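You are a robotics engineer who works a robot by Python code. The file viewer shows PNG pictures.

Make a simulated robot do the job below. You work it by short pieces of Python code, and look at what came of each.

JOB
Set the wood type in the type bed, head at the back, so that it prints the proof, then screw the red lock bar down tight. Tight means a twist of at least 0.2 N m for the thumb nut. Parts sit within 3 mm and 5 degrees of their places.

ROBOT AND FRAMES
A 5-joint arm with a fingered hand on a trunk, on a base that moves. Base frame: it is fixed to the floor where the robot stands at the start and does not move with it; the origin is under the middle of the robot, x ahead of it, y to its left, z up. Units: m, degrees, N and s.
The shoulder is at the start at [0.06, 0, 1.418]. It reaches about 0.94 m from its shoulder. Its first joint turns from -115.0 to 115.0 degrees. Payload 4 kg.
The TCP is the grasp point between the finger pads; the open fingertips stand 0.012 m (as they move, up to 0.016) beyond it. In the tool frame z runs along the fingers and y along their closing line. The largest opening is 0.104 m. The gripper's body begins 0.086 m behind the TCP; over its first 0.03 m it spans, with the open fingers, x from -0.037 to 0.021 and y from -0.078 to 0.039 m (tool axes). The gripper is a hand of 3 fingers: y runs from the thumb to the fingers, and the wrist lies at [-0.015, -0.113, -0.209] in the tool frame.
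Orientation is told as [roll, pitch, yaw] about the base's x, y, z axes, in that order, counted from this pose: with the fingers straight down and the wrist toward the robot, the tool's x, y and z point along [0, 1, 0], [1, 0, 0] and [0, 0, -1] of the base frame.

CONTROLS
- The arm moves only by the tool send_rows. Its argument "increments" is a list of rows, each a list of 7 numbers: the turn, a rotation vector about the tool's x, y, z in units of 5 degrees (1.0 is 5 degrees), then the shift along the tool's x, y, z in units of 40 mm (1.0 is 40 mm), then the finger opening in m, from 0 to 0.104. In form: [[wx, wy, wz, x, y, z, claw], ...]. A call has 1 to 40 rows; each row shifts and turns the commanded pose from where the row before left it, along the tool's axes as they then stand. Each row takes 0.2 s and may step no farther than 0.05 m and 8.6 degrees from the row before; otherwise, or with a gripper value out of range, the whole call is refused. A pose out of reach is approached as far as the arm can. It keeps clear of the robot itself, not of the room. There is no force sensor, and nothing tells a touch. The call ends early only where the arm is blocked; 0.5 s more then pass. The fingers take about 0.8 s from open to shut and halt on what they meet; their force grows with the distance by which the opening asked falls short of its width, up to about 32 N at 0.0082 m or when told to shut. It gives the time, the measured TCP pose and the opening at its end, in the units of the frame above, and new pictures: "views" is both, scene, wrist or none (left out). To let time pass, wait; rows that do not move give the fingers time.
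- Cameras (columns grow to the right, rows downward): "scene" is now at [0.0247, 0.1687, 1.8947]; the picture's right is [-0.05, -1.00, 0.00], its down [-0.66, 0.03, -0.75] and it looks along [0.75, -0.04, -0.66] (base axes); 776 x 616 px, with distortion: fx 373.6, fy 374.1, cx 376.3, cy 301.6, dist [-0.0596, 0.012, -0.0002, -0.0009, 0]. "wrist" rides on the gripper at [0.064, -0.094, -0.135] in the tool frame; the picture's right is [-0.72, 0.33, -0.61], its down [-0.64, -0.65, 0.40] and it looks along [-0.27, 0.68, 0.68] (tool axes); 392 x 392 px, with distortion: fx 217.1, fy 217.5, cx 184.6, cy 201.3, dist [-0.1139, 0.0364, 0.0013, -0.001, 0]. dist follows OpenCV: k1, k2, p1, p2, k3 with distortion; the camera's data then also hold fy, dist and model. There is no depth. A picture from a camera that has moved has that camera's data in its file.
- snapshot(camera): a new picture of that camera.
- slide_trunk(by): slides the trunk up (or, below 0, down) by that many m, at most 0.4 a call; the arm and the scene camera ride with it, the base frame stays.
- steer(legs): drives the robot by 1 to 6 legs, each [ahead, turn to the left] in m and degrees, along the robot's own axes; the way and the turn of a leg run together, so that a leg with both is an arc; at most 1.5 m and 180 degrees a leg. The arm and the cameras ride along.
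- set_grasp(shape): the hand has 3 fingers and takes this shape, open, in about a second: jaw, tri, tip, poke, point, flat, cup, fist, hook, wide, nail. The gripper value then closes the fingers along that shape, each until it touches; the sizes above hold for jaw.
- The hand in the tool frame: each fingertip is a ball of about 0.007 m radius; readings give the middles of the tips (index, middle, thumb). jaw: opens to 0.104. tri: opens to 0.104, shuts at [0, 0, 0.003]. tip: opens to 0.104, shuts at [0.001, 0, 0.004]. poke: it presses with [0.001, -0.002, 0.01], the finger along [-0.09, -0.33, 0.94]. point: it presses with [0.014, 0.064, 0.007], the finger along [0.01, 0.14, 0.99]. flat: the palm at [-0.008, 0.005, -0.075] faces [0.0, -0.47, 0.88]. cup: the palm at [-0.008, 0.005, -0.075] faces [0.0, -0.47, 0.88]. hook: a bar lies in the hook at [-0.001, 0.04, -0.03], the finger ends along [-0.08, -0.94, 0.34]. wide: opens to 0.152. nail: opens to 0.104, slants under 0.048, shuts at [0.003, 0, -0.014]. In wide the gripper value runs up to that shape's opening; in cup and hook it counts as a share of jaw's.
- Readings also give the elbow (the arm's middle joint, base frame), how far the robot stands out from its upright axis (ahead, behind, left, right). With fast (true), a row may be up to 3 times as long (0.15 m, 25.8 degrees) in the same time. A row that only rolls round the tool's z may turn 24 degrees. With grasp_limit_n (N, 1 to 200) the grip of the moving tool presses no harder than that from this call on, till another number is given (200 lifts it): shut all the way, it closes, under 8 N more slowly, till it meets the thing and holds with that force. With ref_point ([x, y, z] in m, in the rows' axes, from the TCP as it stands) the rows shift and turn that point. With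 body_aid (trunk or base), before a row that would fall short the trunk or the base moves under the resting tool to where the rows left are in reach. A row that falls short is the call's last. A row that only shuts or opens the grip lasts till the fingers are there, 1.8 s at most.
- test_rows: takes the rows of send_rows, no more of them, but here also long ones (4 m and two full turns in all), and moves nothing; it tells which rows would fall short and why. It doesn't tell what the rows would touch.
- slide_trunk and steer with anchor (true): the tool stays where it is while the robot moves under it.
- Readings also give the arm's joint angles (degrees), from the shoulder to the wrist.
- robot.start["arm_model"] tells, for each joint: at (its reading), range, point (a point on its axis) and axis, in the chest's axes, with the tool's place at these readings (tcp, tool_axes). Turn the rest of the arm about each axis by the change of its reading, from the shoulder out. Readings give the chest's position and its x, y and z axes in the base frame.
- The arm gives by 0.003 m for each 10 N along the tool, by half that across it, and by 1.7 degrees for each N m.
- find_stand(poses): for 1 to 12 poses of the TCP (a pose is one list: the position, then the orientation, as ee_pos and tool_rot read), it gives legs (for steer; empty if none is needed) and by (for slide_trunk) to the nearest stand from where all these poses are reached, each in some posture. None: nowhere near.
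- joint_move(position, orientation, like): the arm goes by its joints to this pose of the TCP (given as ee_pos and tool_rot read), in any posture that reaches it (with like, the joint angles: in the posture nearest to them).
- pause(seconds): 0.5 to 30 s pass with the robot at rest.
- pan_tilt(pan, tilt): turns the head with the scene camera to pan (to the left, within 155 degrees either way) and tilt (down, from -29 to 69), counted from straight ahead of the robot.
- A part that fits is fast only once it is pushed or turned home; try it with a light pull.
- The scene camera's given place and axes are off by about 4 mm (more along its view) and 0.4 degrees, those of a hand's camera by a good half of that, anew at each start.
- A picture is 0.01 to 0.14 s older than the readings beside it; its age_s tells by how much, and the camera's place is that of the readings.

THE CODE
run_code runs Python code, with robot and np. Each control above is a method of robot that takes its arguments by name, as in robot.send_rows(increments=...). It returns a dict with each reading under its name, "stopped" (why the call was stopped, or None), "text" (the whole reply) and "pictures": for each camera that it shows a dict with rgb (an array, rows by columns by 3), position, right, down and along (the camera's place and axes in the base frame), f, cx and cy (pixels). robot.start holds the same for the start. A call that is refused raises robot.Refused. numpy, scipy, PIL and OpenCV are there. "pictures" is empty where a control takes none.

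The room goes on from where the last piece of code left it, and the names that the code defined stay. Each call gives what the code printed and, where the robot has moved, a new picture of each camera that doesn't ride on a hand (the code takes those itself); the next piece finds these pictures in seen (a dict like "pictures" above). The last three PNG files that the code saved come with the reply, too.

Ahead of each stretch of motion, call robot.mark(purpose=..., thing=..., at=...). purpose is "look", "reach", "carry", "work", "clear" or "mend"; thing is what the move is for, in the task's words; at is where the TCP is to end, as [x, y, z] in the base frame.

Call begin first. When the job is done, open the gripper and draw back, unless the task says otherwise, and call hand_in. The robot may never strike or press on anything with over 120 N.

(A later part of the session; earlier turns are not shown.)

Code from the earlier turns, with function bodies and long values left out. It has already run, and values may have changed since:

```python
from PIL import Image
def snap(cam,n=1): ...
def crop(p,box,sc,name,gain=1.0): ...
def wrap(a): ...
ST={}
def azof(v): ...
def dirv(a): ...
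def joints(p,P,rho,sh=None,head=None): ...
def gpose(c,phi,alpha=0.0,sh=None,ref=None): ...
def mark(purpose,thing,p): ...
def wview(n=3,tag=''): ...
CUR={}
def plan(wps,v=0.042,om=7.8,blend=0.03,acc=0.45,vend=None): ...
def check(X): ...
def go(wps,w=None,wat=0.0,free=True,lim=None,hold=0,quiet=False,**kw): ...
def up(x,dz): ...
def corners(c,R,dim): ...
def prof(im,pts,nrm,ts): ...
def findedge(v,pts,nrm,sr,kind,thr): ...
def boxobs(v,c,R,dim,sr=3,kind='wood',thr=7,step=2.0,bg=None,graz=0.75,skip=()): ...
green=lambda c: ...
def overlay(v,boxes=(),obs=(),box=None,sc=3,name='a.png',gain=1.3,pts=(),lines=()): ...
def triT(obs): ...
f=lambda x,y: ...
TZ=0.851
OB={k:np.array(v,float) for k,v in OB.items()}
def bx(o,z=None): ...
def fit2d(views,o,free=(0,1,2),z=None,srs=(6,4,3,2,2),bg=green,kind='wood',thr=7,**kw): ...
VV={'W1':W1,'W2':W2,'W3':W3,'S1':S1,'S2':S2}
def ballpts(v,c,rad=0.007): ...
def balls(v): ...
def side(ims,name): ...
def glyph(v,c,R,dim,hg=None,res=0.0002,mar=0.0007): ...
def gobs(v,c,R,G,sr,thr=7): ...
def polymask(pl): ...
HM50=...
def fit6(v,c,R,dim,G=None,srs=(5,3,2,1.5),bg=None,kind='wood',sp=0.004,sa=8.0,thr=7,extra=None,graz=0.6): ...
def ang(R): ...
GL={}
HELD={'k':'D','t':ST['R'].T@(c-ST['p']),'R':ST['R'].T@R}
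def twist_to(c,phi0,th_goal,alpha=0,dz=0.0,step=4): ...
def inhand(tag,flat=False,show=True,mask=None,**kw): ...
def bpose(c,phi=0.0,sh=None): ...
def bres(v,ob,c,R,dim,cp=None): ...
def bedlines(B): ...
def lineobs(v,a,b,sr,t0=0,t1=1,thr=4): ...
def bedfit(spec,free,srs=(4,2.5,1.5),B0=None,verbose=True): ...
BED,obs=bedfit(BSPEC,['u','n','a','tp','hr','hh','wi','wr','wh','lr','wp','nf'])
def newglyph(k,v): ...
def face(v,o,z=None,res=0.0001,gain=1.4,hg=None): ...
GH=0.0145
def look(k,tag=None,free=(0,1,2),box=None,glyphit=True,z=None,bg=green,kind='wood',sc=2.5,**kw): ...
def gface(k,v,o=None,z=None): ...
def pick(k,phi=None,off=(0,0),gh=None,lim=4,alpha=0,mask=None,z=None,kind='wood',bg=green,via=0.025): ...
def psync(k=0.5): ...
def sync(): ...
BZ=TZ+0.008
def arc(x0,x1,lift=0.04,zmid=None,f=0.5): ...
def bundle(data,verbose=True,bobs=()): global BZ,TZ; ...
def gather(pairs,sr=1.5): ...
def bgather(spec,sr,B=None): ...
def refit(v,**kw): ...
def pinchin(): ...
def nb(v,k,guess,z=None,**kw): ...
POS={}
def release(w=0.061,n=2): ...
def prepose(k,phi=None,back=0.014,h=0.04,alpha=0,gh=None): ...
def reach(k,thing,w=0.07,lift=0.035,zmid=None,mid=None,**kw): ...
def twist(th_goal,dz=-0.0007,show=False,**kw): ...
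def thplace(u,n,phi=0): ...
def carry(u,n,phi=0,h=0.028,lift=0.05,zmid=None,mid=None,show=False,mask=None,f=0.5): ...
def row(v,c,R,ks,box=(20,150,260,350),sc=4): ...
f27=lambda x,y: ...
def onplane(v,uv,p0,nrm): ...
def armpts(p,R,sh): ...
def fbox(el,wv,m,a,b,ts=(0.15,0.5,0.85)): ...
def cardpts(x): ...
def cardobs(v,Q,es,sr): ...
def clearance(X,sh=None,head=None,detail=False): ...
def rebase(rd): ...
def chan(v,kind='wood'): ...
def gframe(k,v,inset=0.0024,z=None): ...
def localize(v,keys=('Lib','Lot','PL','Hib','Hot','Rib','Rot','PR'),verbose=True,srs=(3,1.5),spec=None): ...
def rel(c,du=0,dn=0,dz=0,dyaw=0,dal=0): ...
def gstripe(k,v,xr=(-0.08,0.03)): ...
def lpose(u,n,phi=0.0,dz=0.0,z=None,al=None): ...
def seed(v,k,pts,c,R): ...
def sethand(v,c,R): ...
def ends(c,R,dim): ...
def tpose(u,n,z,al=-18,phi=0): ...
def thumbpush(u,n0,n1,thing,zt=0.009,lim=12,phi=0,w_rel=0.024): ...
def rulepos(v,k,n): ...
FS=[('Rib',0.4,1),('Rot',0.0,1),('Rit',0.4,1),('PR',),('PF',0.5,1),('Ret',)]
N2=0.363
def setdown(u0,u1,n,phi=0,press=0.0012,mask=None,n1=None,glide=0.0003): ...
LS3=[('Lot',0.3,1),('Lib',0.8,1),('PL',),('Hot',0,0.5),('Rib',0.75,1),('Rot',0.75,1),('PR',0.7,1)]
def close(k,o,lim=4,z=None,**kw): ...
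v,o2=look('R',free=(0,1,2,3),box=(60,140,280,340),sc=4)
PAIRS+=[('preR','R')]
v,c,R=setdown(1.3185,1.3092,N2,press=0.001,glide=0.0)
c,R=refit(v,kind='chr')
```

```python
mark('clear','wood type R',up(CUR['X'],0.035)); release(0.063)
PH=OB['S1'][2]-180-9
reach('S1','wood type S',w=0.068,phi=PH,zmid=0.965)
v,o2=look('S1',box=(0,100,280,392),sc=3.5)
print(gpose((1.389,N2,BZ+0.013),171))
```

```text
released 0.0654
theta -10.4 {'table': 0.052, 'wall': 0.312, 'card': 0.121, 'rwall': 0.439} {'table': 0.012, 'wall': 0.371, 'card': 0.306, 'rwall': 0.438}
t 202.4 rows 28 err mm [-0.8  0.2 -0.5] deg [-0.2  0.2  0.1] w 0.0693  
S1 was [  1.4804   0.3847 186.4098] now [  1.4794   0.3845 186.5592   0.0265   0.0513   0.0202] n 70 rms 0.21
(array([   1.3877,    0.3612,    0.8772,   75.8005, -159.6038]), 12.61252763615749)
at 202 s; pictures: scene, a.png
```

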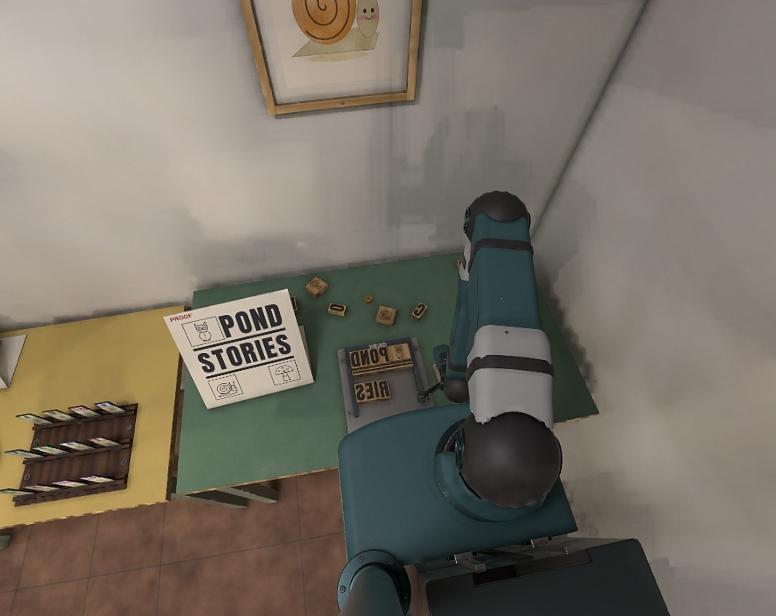

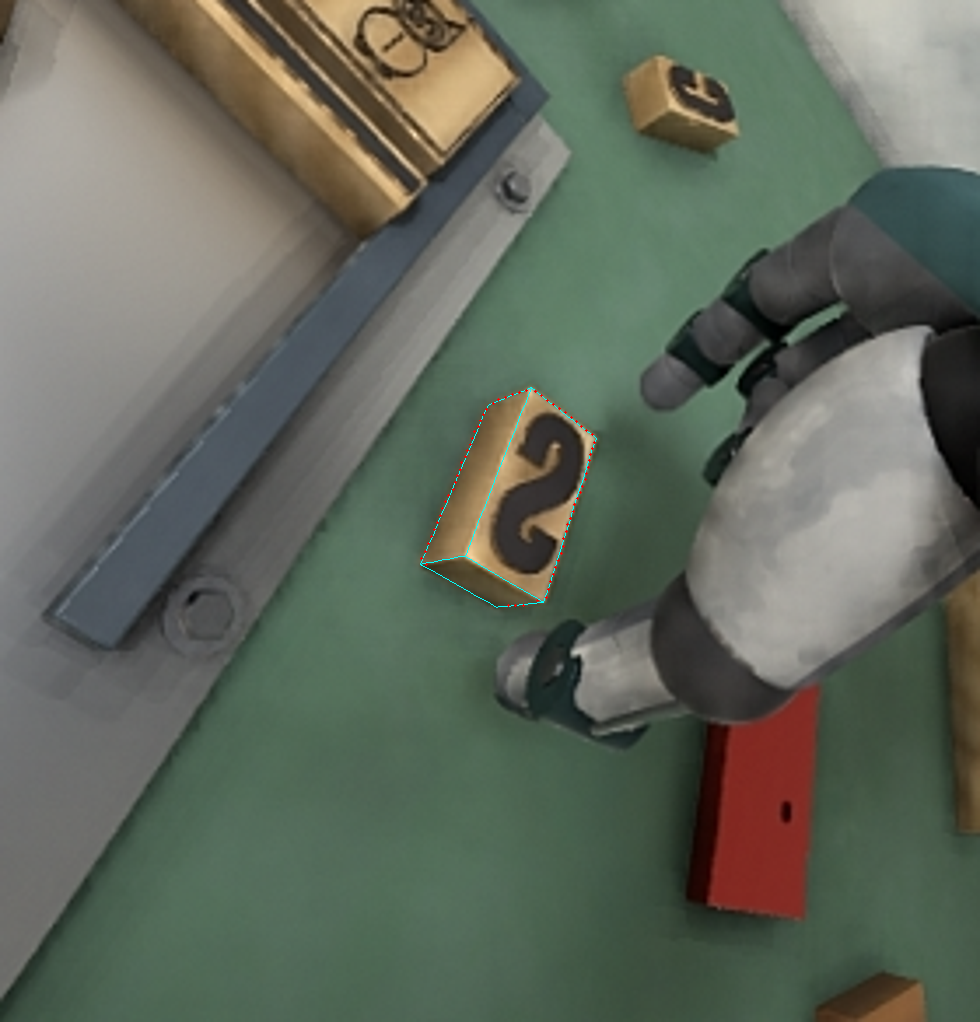

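```python
VV['preS1']=v; PAIRS+=[('preS1','S1')]
OB['S1']=o2
v,c,R=pick('S1',phi=o2[2]-180-6,gh=0.0148)
sk=wrap(azof(ST['R'][:,1])-ang(R)[0]); gp,tp_=gpose((1.386,N2,BZ+0.013),sk); print(sk,tp_,gp)
mark('carry','wood type S',gp)
v,c,R=twist(tp_+6,dz=-0.001,srs=(7,5,3,2,1.5))
print(lpose(1.383,N2),lpose(1.392,N2))
v,c,R=carry(1.383,N2,h=0.028,mid=[1.43,0.36,0.96])
localize(v,spec=[('Rib',0.75,1),('Rot',0.5,1),('Rit',0.75,1),('PR',),('PF',0.3,1),('Ret',)]); c,R=refit(v,kind='chr')
row(v,c,R,['R'],box=(20,100,300,392),sc=3.4)
```

```text
theta -12.5
t 203.7 rows 5 err mm [-0.4 -0.1  1.7] deg [ 0.1 -0.1 -0.1] w 0.0693  
grip t 205.4 w 0.0487 tips [0.0013, 0.0311, 0.004] [-0.0001, -0.0324, 0.0028] dp [-0.4  0.1  2. ]
S1 at [1.4783 0.3863 0.8541] yaw,tilts [-175.2    0.8    0.1] rms 0.23 n [111, 145] sd [0.3 0.3 0.4 0.3 0.3 0.2] pinch in block [-0.6  1.9 15.1]
175.65646956989156 8.73103371049428 [   1.3851    0.3611    0.8773   74.8749 -165.6831]
twist to -39.4 {'table': 0.011, 'wall': 0.371, 'card': 0.301, 'rwall': 0.398}
t 208.0 rows 11 err mm [-1.   0.2  1.4] deg [-0.2 -0.   0.1] w 0.0479  
S1 at [1.4803 0.3863 0.8533] yaw,tilts [146.    0.4  -0. ] rms 0.34 n [106, 162] sd [0.1 0.4 0.5 0.4 0.3 0.2] pinch in block [ 0.7  2.5 14.3]
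[   1.3827    0.3636    0.8785   75.4176 -163.7574] [   1.3918    0.3636    0.8786   75.0681 -166.4478]
{'table': 0.047, 'wall': 0.298, 'card': 0.204, 'rwall': 0.399}
t 214.9 rows 33 err mm [-0.5  0.1 -0.8] deg [-0.  -0.2 -0.1] w 0.0478  
S1 at [1.3837 0.3645 0.8892] yaw,tilts [-0.7  1.4 -1.8] rms 0.21 n [127, 96] sd [0.1 0.3 0.4 0.4 0.2 0.2] pinch in block [-0.1  1.4 13.3]
view shift mm [-1.6 -0.  -0.4] deg [0.01 0.05 0.05] [('Rib', 19, 1.42), ('Rot', 40, -0.43), ('Rit', 19, 0.19), ('PR', 54, -0.12), ('PF', 24, -0.13), ('Ret', 4, 0.36)]
refit [1.3821 0.3645 0.8888] [-0.7  1.4 -1.7] pinch [ 1.6  1.5 13.6]
  R [1.3072 0.3607 0.8611] [ 0.4 -0.1  0.1] rms 0.23 [29, 24]
at 215 s; pictures: scene, a.png
```

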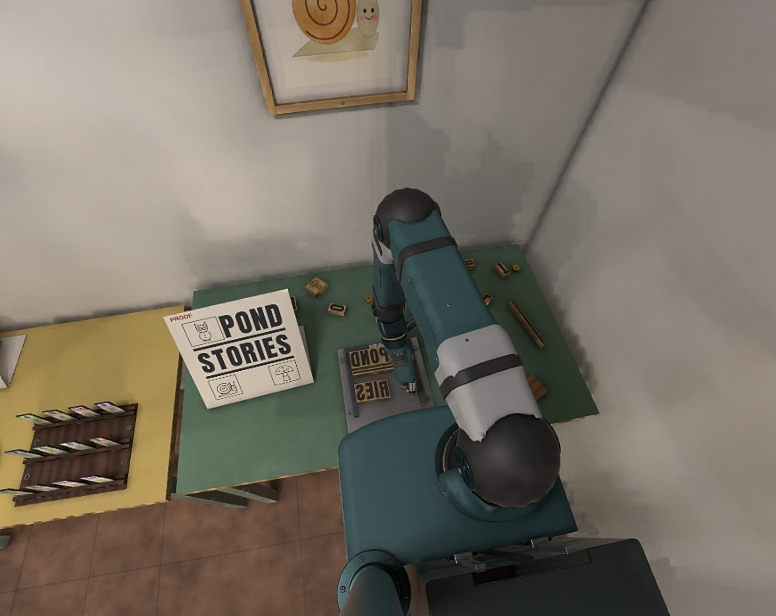

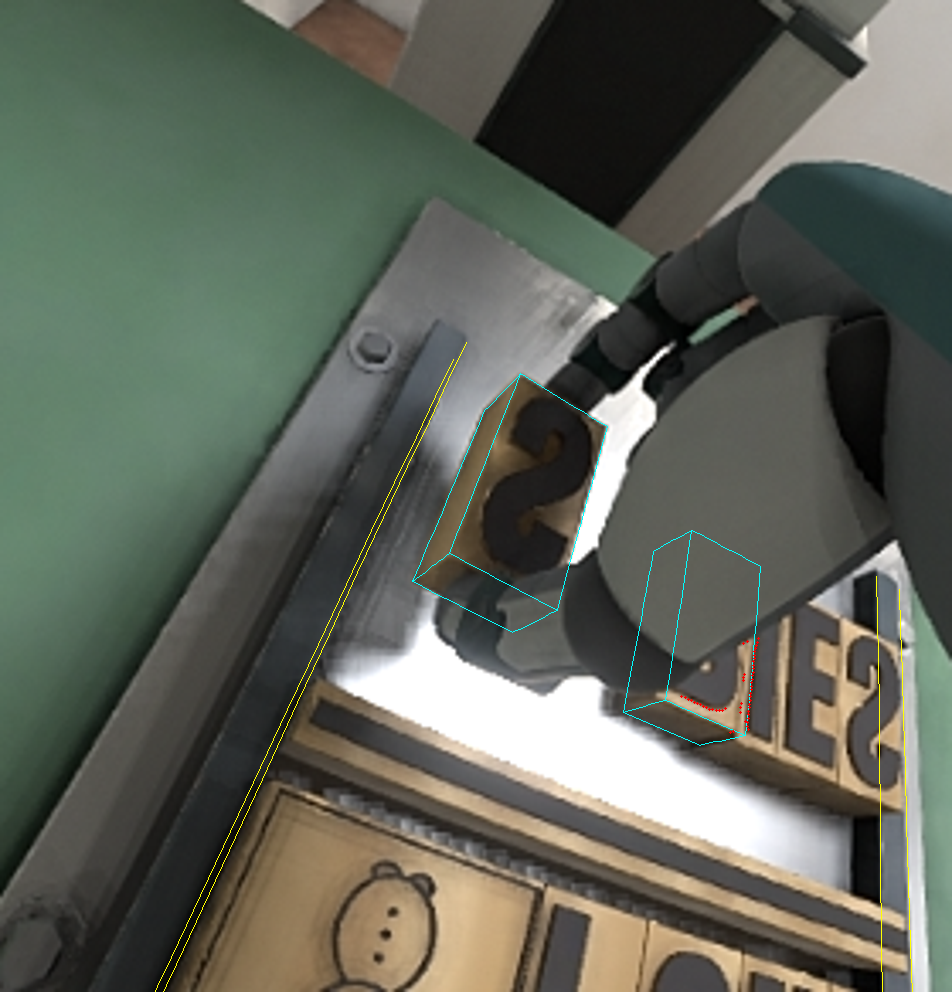

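```python
v,c,R=setdown(1.384,1.3928,N2,press=0.001,glide=0.0)
overlay(v,[(c,R,OB['S1'][3:])],lines=[bedlines(BED)[k] for k in('Rot','Rit','PR')],box=(80,170,280,360),sc=4,gain=1.7)
POS['S1']=np.r_[c[:2],0]
OB['T'][2]=wrap(OB['T'][2]+180) if abs(OB['T'][2])<90 else OB['T'][2]; o=OB['T']; print(o)
for sk in(0,-6,-11):
    try:
        g,th=gpose((o[0],o[1],TZ+GH),o[2]+180+sk); print(sk,th,joints(g[:3],g[3],g[4]),clearance(g),thplace(1.362,N2,180+sk))
    except Exception as e: print(sk,e)
```

```text
t 216.6 rows 7 err mm [-0.4 -0.2  0.4] deg [ 0.2 -0.2  0. ] w 0.0478  
S1 at [1.3893 0.3582 0.8577] yaw,tilts [ 0.9 -3.8  7.4] rms 0.35 n [104, 107] sd [0.2 0.5 0.7 0.6 0.3 0.2] pinch in block [ 2.5  4.8 18.3]
[   1.7808    0.6993 -162.962     0.024     0.0513    0.0202]
0 -52.96432732668568 (array([ 28.0444, 105.784 ,  42.3964, -29.475 , -65.577 ]), np.float64(0.6741157157051032)) {'table': -0.0, 'wall': 0.067, 'card': 0.462, 'rwall': 0.139} 9.0850094583129
-6 -41.10782799815903 (array([ 28.4984, 103.4259,  40.5433, -17.0213, -55.4053]), np.float64(0.6769569046729814)) {'table': 0.005, 'wall': 0.062, 'card': 0.472, 'rwall': 0.143} 14.893406203508476
-11 -33.84512421010459 (array([ 28.8612, 103.5631,  36.7878,  -8.8465, -48.0919]), np.float64(0.6821713121043215)) {'table': 0.007, 'wall': 0.059, 'card': 0.476, 'rwall': 0.146} 20.143378181920337
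at 217 s; pictures: scene, a.png
```

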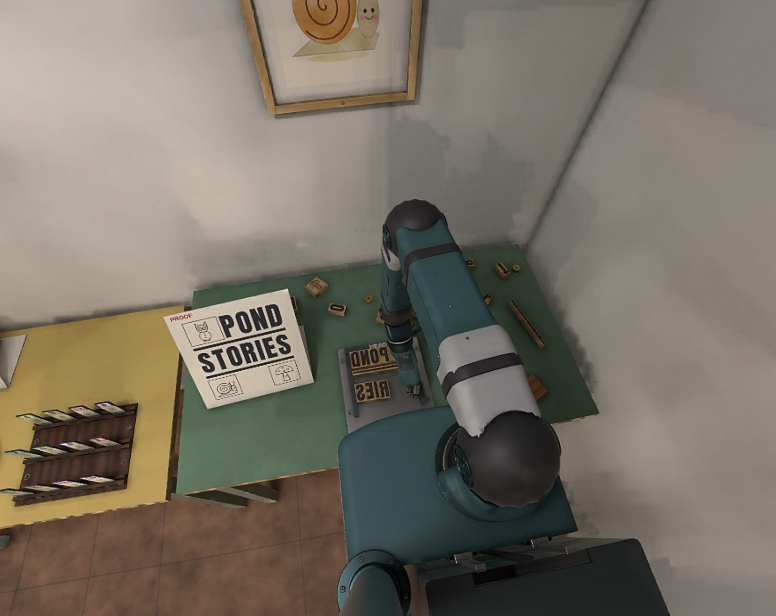

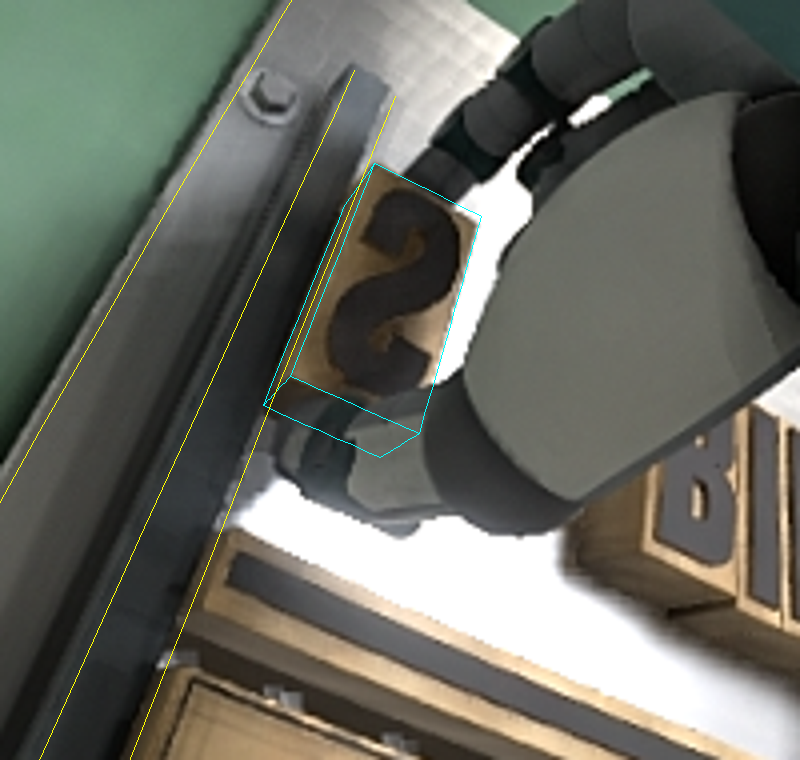

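```python
POS['S1']=np.array([1.391,N2,0])
mark('clear','wood type S',up(CUR['X'],0.035)); release(0.063)
PH=o[2]+180-9
g,pre,th=prepose('T',phi=PH,back=0.016)
wps=arc(CUR['X'],pre,0.035,0.965,f=0.55); wps[1][:2]=[1.52,0.47]
X,_=plan(wps,blend=[0.015,0.12]); J,bad=check(X); print(th,clearance(X[2:]),bad.any(),J[:,2].min())
mark('reach','wood type T',g)
go(wps,blend=[0.015,0.12],w=0.068,wat=1.0)
v,o2=look('T',free=(0,1,2,3))
```

```text
released 0.0637
-36.52221673153811 {'table': 0.046, 'wall': 0.075, 'card': 0.238, 'rwall': 0.143} False 55.81048446923539
t 223.6 rows 26 err mm [ 0.5 -0.2 -0.6] deg [ 0.1 -0.2  0.1] w 0.0692  
T was [   1.7808    0.6993 -162.962 ] now [   1.7802    0.6965 -162.2146    0.0242    0.0513    0.0202] n 75 rms 0.16
at 224 s; pictures: scene, a.png
```

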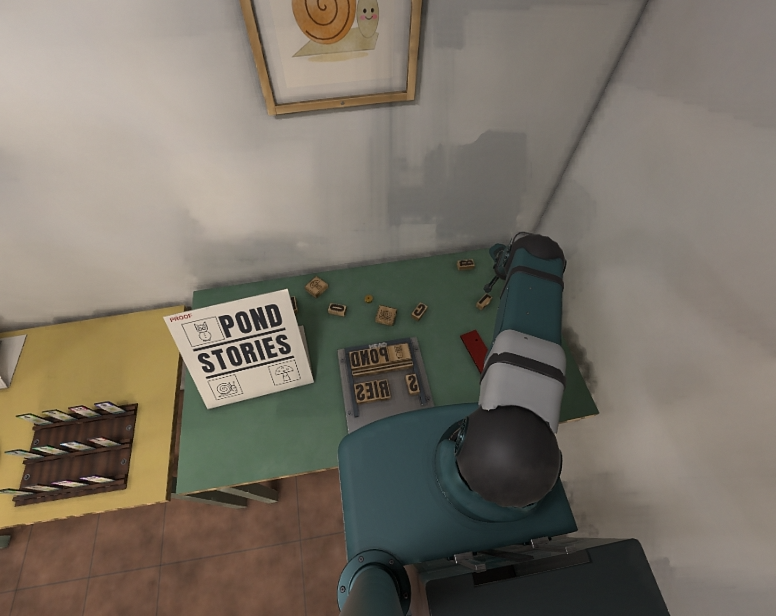

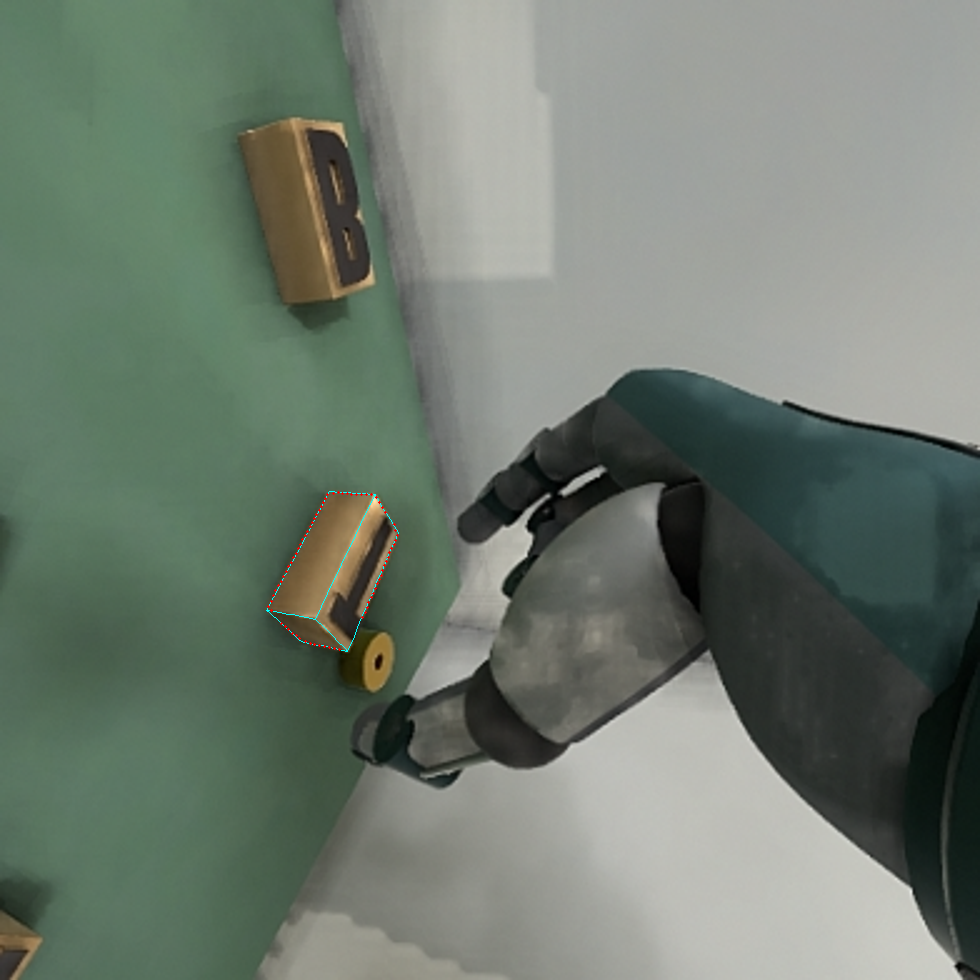

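```python
VV['preT']=v; PAIRS+=[('preT','T'),('preT','B')]
OB['T']=o2; GL.pop('T',None)
v,c,R=pick('T',phi=o2[2]+180-9,gh=0.0155)
mark('carry','wood type T',[1.366,N2,0.876])
x0=CUR['X']; b=x0.copy(); b[:2]=[1.715,0.672]; b[2]-=0.0008
go([up(x0,0.010),up(b,0.010),b],v=[0.012,0.025,0.008],blend=0.005,free=False)
v,c,R=twist(-5,dz=-0.0003,show=True,srs=(7,5,3,2,1.5))
```

```text
theta -37.7
t 224.7 rows 4 err mm [-0.5 -0.4  0.9] deg [ 0.1  0.  -0.2] w 0.0692  
grip t 226.2 w 0.0493 tips [0.0002, 0.0311, 0.0047] [-0.0004, -0.0319, 0.0026] dp [-0.8 -0.4  1.1]
T at [1.7802 0.6985 0.851 ] yaw,tilts [-163.4    0.2   -1.4] rms 0.14 n [73, 0] sd [0.9 0.4 0.7 0.9 1.8 1.4] pinch in block [ 1.8  2.1 18. ]
t 228.0 rows 7 err mm [-1.6  0.2  0.5] deg [ 0.3  0.1 -0.1] w 0.0486  
twist to -22.8 {'table': 0.007, 'wall': 0.085, 'card': 0.455, 'rwall': 0.188}
t 230.5 rows 11 err mm [-0.9  0.6  2.1] deg [-0.1 -0.1  0.2] w 0.0487  
T at [1.7165 0.6707 0.8551] yaw,tilts [163.7   1.6  -2.3] rms 0.10 n [116, 0] sd [0.3 0.3 0.5 1.  1.2 0.6] pinch in block [ 0.8  0.1 13.7]
at 231 s; pictures: scene, a.png
```

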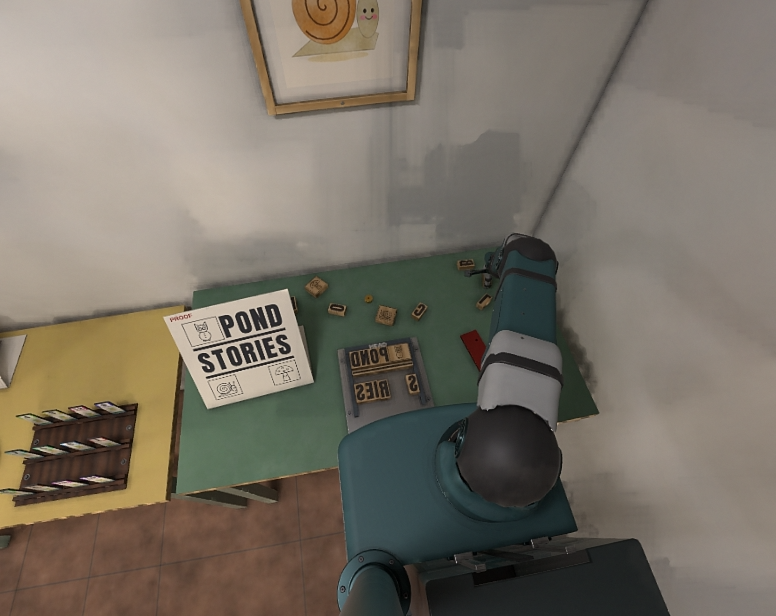

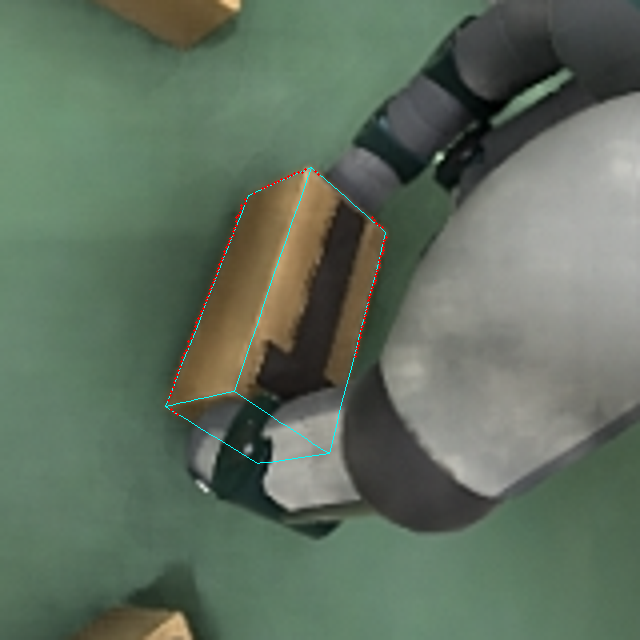

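```python
GL['T']=glyph(v,c,R,OB['T'][3:],mar=0.0016)
G=GL['T']; GL['T']=G[(G[:,1]<0.0205)]
sk=wrap(azof(ST['R'][:,1])-ang(R)[0]); tp_=thplace(1.362,N2,sk); print(sk,tp_)
v,c,R=twist(tp_+6,dz=-0.0003,show=False,srs=(7,5,3,2,1.5))
v,c,R=carry(1.355,N2,h=0.028,zmid=0.97,f=0.45)
FS2=[('Rib',0.8,1),('Rot',0.5,1),('Rit',0.8,1),('PR',),('PF',0.3,1),('Ret',)]
localize(v,spec=FS2); c,R=refit(v,kind='chr')
row(v,c,R,['S1'],box=(20,100,300,392),sc=3.4)
```

```text
173.75437641596528 15.249024004436812
twist to -57.1 {'table': 0.01, 'wall': 0.089, 'card': 0.481, 'rwall': 0.159}
t 232.9 rows 10 err mm [0.1 0.5 0.1] deg [-0.   0.1 -0.1] w 0.0486  
T at [1.7188 0.6685 0.8535] yaw,tilts [128.4   2.5   0.5] rms 0.41 n [99, 111] sd [0.1 0.6 0.9 0.6 0.3 0.2] pinch in block [ 2.7  0.3 13.1]
{'table': 0.047, 'wall': 0.119, 'card': 0.156, 'rwall': 0.16}
t 240.3 rows 35 err mm [-1.2 -0.4  0.4] deg [-0.  -0.1  0.3] w 0.0486  
T at [1.3551 0.3618 0.8883] yaw,tilts [-0.  -0.6 -2.6] rms 0.27 n [118, 91] sd [0.1 0.5 0.7 0.5 0.3 0.2] pinch in block [ 2.1  1.  14.1]
view shift mm [-0.7 -0.4 -0.5] deg [-0.01  0.06 -0.01] [('Rib', 13, 0.47), ('Rot', 42, 0.82), ('Rit', 17, 0.06), ('PR', 47, -0.52), ('PF', 29, -0.04)]
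refit [1.3543 0.3612 0.8878] [-0.  -0.7 -2.6] pinch [ 3.   1.5 14.6]
  S1 [1.3918 0.3629 0.8614] [-0.2  0.1 -0.2] rms 0.30 [148, 177]
at 240 s; pictures: scene, a.png
```

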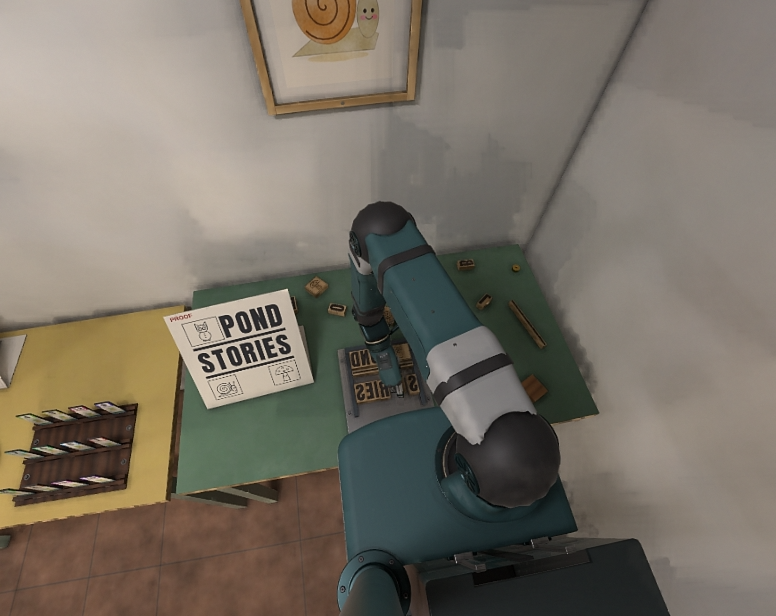

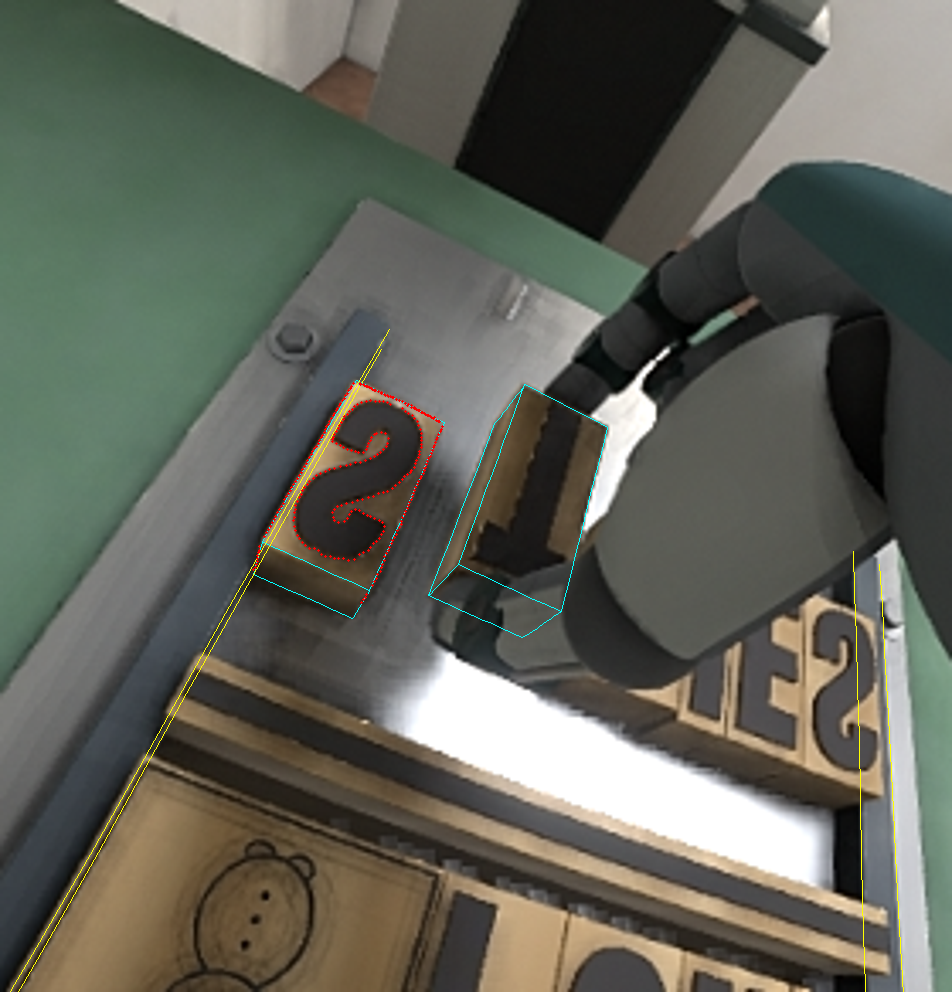

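```python
v,c,R=setdown(1.358,1.3672,N2,press=0.001,glide=0.0)
row(v,c,R,['S1'],box=(60,170,260,360),sc=3.5); POS['T']=np.array([1.366,N2,0]); Image.open('a.png').save('b.png')
```

```text
t 242.0 rows 7 err mm [0.2 1.6 0.2] deg [ 0.4  0.1 -0.1] w 0.0485  
T at [1.3672 0.3656 0.8624] yaw,tilts [-0.3  1.  -0.1] rms 0.37 n [63, 91] sd [0.3 0.7 1.  0.6 0.5 0.2] pinch in block [ 3.2  0.8 13.5]
  S1 [1.393  0.363  0.8615] [-0.4  0.2  0.2] rms 0.33 [99, 160]
at 242 s; pictures: scene, a.png, b.png
```

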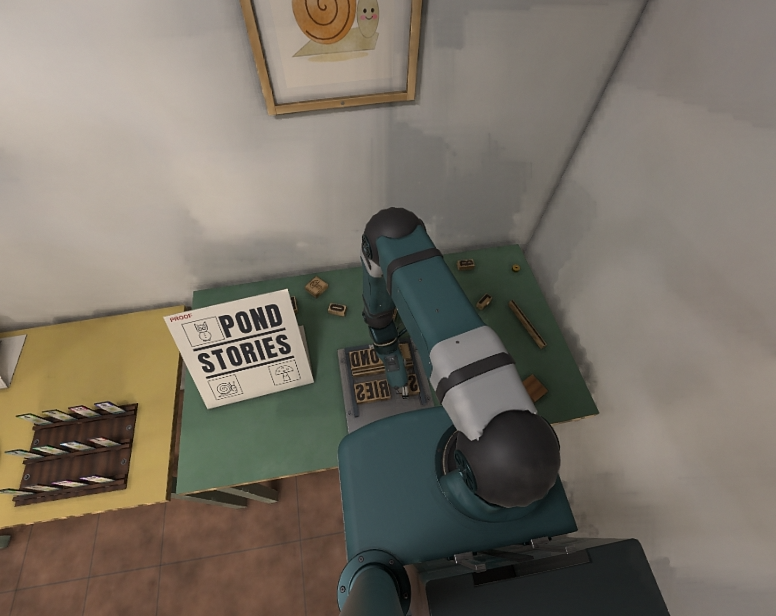

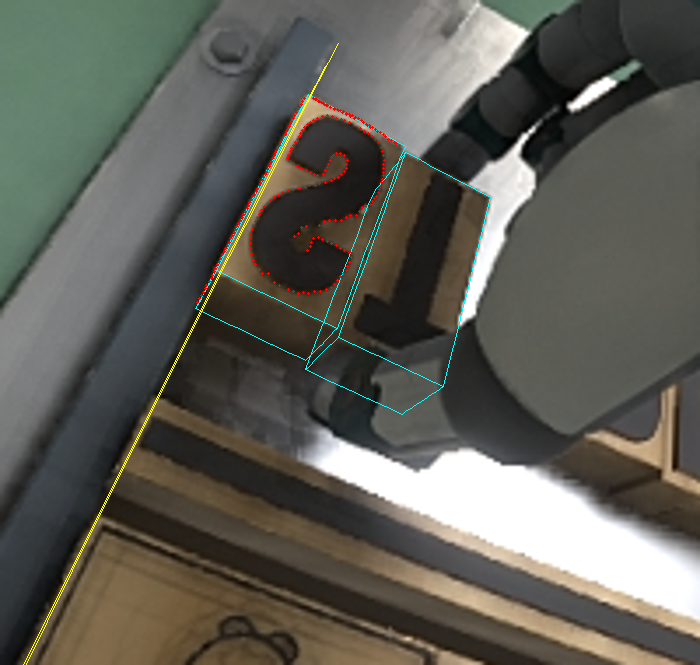

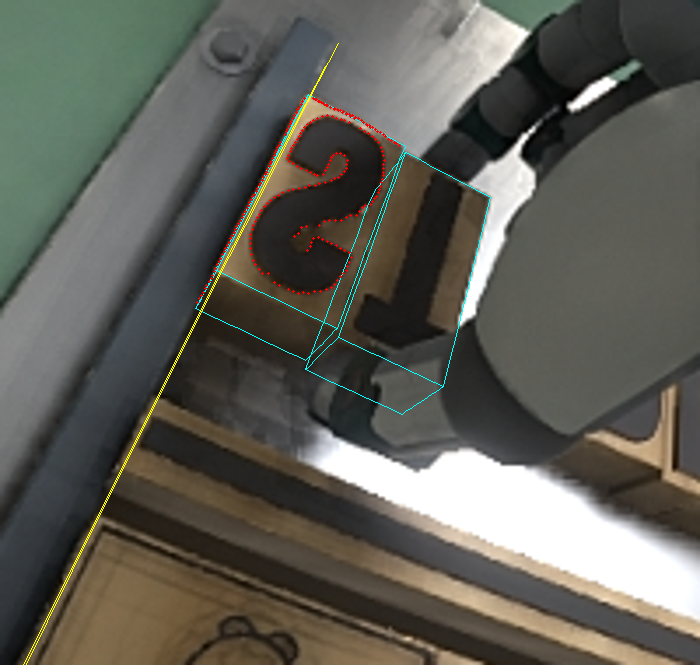

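```python
mark('clear','wood type T',up(CUR['X'],0.035)); release(0.063)
OB['O2'][3]=OB['O1'][3]
reach('O2','wood type O',w=0.068,phi=OB['O2'][2]-9,zmid=0.975,back=0.016)
v,o2=look('O2')
```

```text
released 0.063
theta -37.0 {'table': 0.046, 'wall': 0.151, 'card': 0.072, 'rwall': 0.523} {'table': 0.006, 'wall': 0.143, 'card': 0.082, 'rwall': 0.65}
t 247.9 rows 21 err mm [0.3 1.8 0.8] deg [-0.2  0.1 -0.3] w 0.0661  
O2 was [ 1.2161  0.6457 67.3027] now [ 1.2169  0.6444 67.6444  0.0267  0.0513  0.0202] n 55 rms 0.22
at 248 s; pictures: scene, a.png
```

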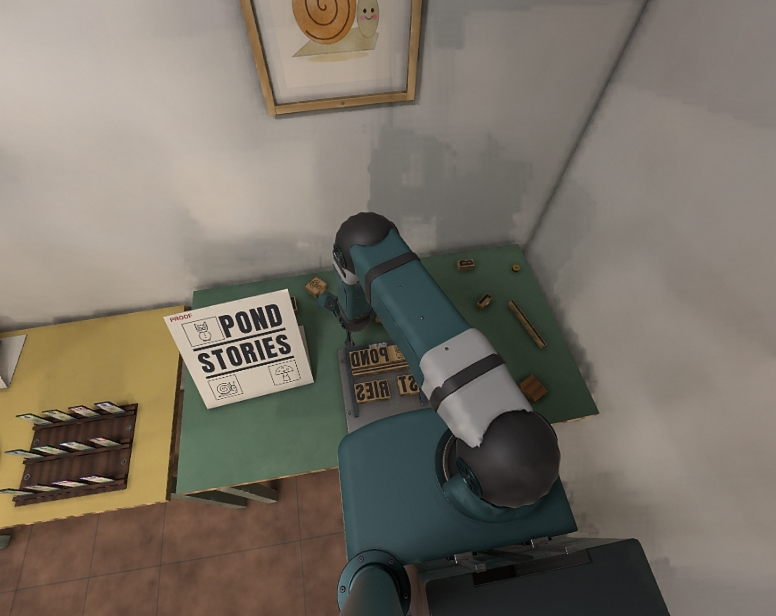

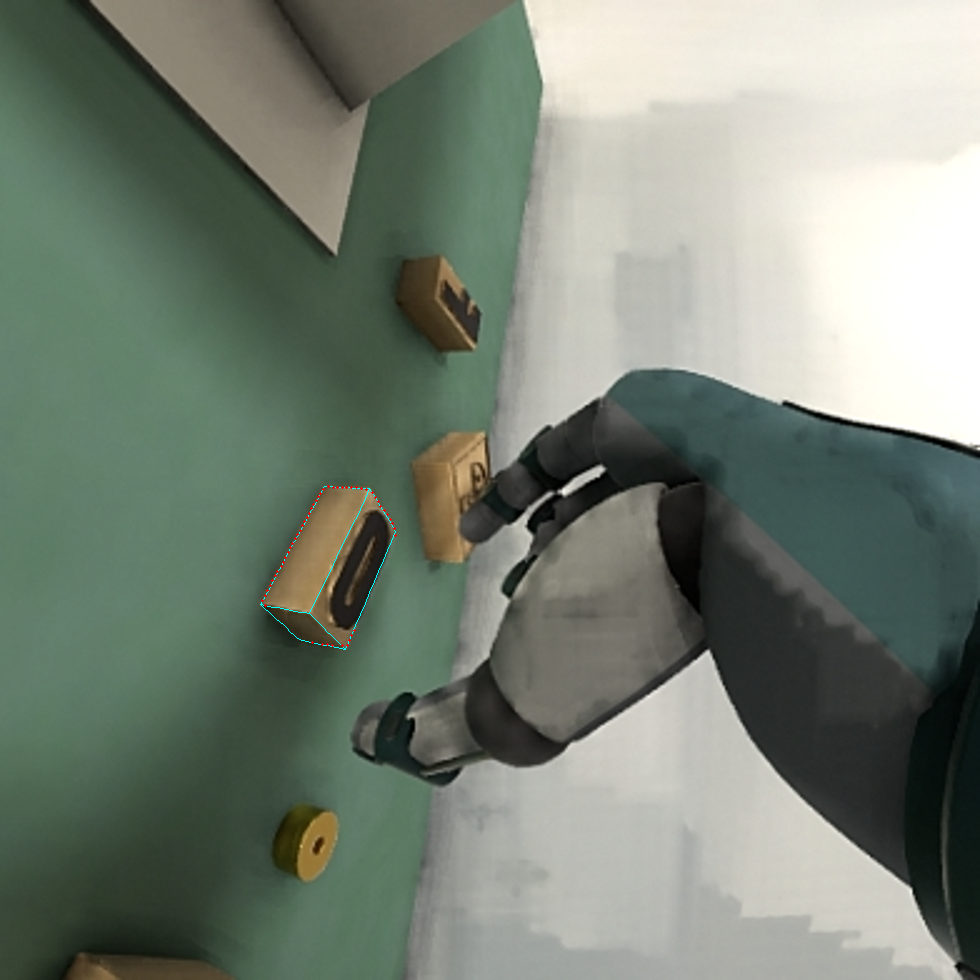

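```python
VV['preO2']=v; PAIRS+=[('preO2','O2'),('preO2','cut2'),('preO2','F')]
OB['O2']=o2
v,c,R=pick('O2',phi=o2[2]-9,gh=0.0152)
mark('carry','wood type O',[1.339,N2,0.876])
tp_=thplace(1.339,N2,-6.5); print(tp_)
v,c,R=twist(tp_+5,dz=-0.001,show=False,srs=(7,5,3,2,1.5))
v,c,R=carry(1.339,N2,h=0.028)
localize(v,spec=LS3); c,R=refit(v,kind='chr')
row(v,c,R,['E','I','R'],box=(20,120,280,380),sc=4)
```

```text
theta -37.6
t 249.4 rows 5 err mm [-1.4  1.4  0.5] deg [0.2 0.  0.1] w 0.0661  
grip t 250.7 w 0.0488 tips [-0.0007, 0.0289, 0.004] [0.0007, -0.0349, 0.0031] dp [-1.4  1.5  0.4]
O2 at [1.2158 0.6457 0.851 ] yaw,tilts [67.3 -0.5 -0.6] rms 0.15 n [92, 100] sd [0.3 0.2 0.2 0.3 0.3 0.6] pinch in block [ 0.3  0.2 17. ]
9.87689541176947
twist to -4.1 {'table': 0.007, 'wall': 0.111, 'card': 0.052, 'rwall': 0.622}
t 254.2 rows 16 err mm [ 0.8 -0.8  0.7] deg [ 0.2  0.2 -0.2] w 0.0485  
O2 at [1.2171 0.6428 0.8534] yaw,tilts [ 0.4 -1.2 -0.5] rms 0.23 n [120, 167] sd [0.1 0.3 0.4 0.5 0.2 0.2] pinch in block [ 0.7  0.6 13.9]
{'table': 0.046, 'wall': 0.113, 'card': 0.056, 'rwall': 0.522}
t 256.8 rows 11 err mm [-3.5 -1.4 -0. ] deg [0.1 0.2 0. ] w 0.047  
O2 at [1.3366 0.362  0.8882] yaw,tilts [ 0.2  0.  -2.3] rms 0.28 n [132, 166] sd [0.1 0.3 0.4 0.4 0.2 0.2] pinch in block [ 0.3  0.2 14.7]
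view shift mm [ 1.1  0.7 -0.3] deg [ 0.05 -0.04  0.  ] [('Lot', 49, -0.06), ('Lib', 19, 0.17), ('PL', 35, 0.09), ('Hot', 30, -0.02), ('Rib', 21, -0.02), ('Rot', 28, 0.01), ('PR', 26, -0.03)]
refit [1.3378 0.3628 0.888 ] [ 0.2  0.1 -2.4] pinch [-1.  -0.6 15. ]
  E [1.2709 0.3627 0.8619] [-1.   0.1 -0.3] rms 0.38 [77, 139]
  I [1.29   0.3629 0.8616] [-0.3  0.2  0. ] rms 0.26 [32, 108]
  R [1.3101 0.361  0.8611] [0.1 0.7 0.5] rms 0.49 [113, 180]
at 257 s; pictures: scene, a.png
```

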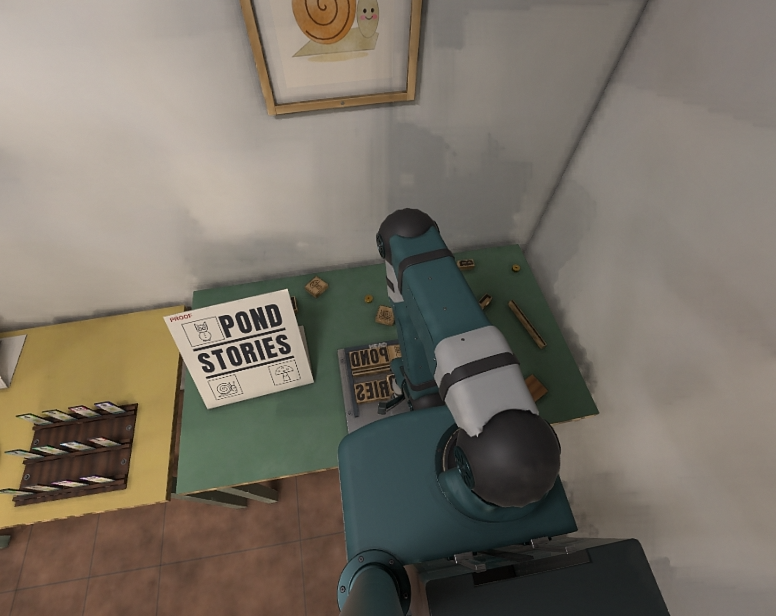

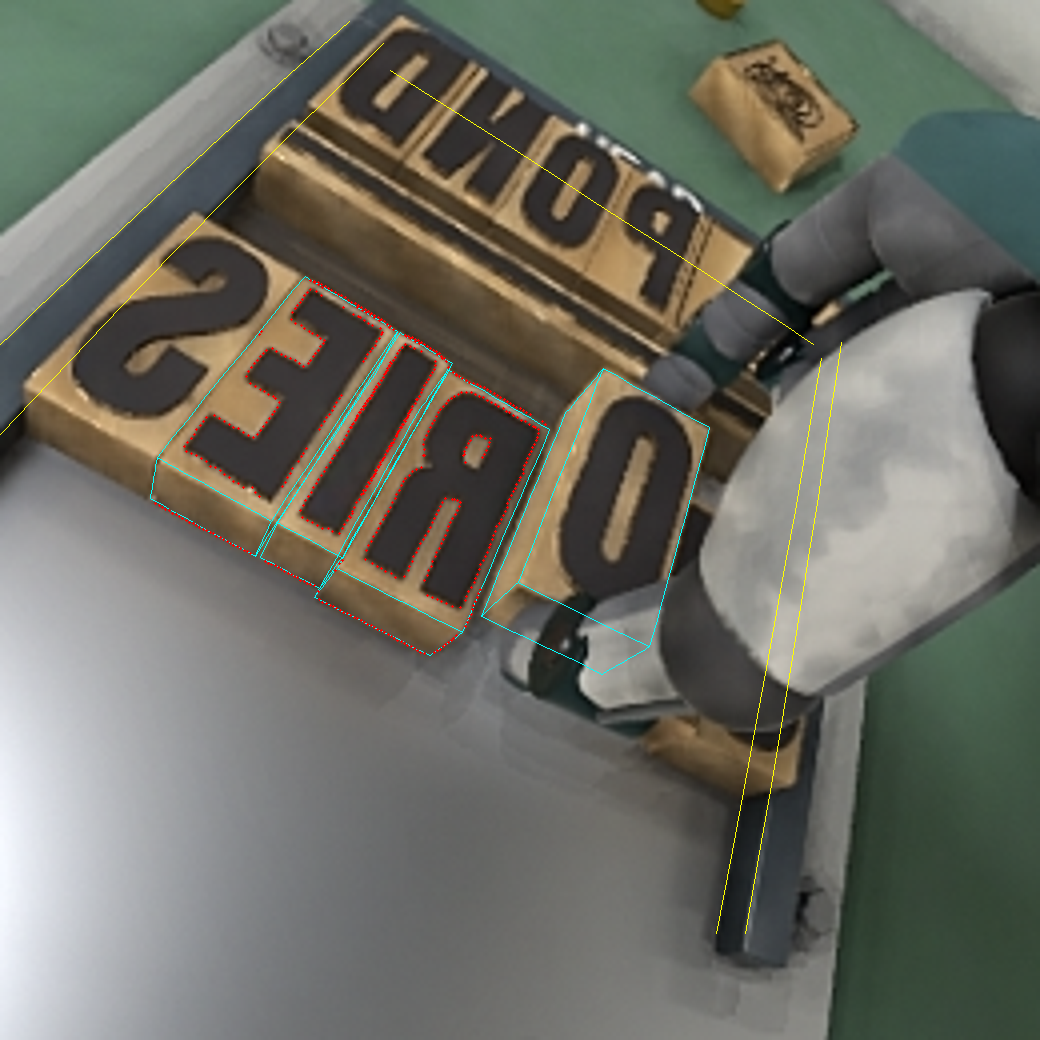

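```python
c=v['tp']+v['tR']@HELD['t']
go([rel(c,0.001,0,-0.002),rel(c,0.001,0,-0.011)],v=0.005,blend=0.001,free=False)
v=wview(3,'O2in'); v['mask']=HM50; localize(v,spec=LS3,verbose=False); c,R=refit(v,kind='chr',srs=(3,2,1.5),sp=0.002,sa=3)
row(v,c,R,['I','R'],box=(80,170,260,350),sc=4)
```

```text
t 258.1 rows 5 err mm [ 1.1  1.  -0.7] deg [-0.1 -0.2  0. ] w 0.048  
refit [1.3401 0.3645 0.8765] [ 0.8  1.1 -0.8] pinch [ 0.2 -0.3 14.8]
  I [1.29   0.3635 0.8615] [-0.2  0.2  0. ] rms 0.25 [34, 108]
  R [1.3103 0.3618 0.8611] [0.2 0.7 0.1] rms 0.46 [94, 172]
at 258 s; pictures: scene, a.png
```

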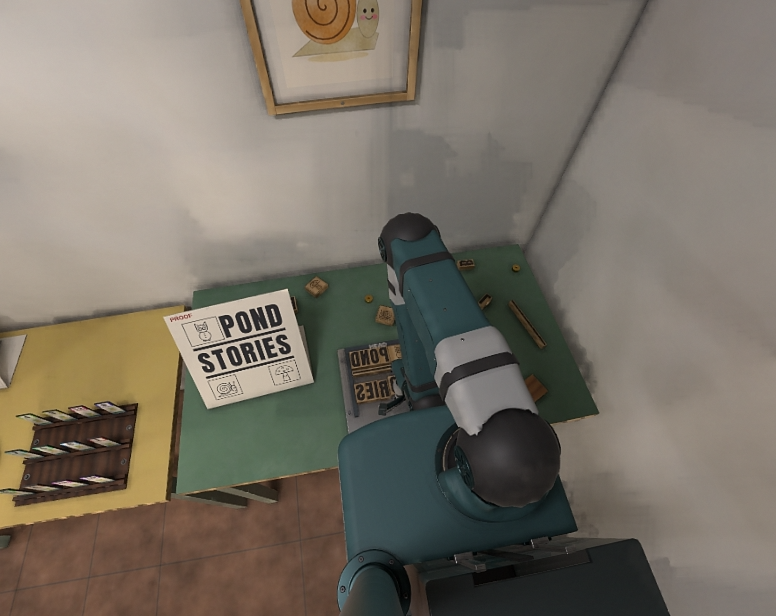

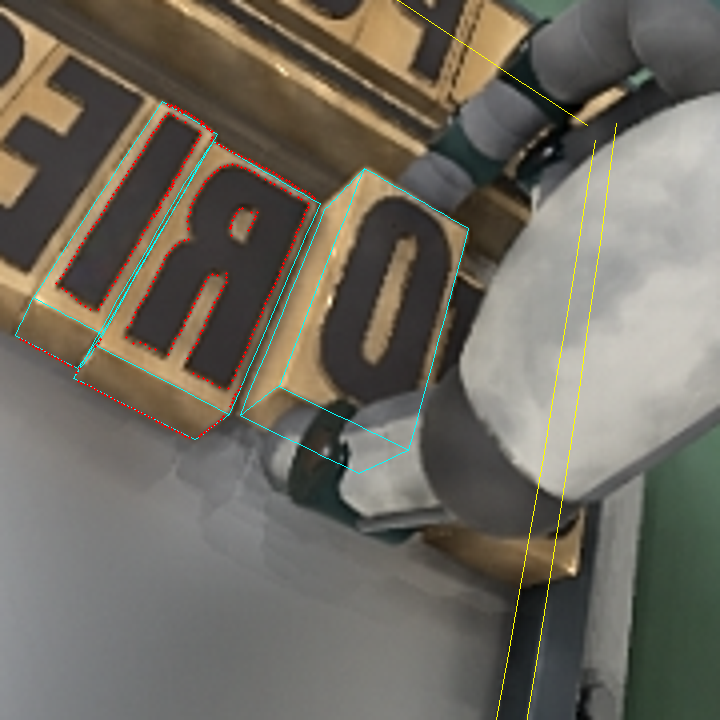

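```python
c=v['tp']+v['tR']@HELD['t']
go([rel(c,-0.001,-0.001,-0.016,-0.6)],v=0.006,free=False)
v=wview(3,'O2set'); v['mask']=HM50; localize(v,spec=LS3,verbose=False); c,R=refit(v,kind='chr',srs=(3,2,1.5),sp=0.002,sa=3)
POS['O2']=np.r_[c[:2],0]
assert c[2]<BZ+0.003
mark('clear','wood type O',up(CUR['X'],0.035)); release(0.063)
print(OB['rule2'])
reach('rule2','rule (long strip of type)',w=0.04,back=0.02,h=0.05)
v,o2=look('rule2')
S8=snap('scene',3); crop(S8,(330,330,440,430),8,'b.png',1.4)
```

```text
t 259.5 rows 5 err mm [1.4 0.2 0. ] deg [ 0.1 -0.2 -0. ] w 0.0479  
refit [1.3401 0.3637 0.8608] [ 0.4  1.6 -1.7] pinch [-0.2 -1.2 15.2]
released 0.0631
[  1.7818   0.4899 -75.6947   0.171    0.0124   0.0206]
theta 24.4 {'table': 0.06, 'wall': 0.315, 'card': 0.254, 'rwall': 0.112} {'table': 0.01, 'wall': 0.311, 'card': 0.557, 'rwall': 0.092}
t 264.3 rows 15 err mm [1.8 1.2 1.8] deg [-0.3 -0.2  0.1] w 0.0415  
rule2 was [  1.7818   0.4899 -75.6947] now [  1.7865   0.4892 -75.5789   0.171    0.0124   0.0206] n 110 rms 0.11
at 264 s; pictures: scene, a.png, b.png
```

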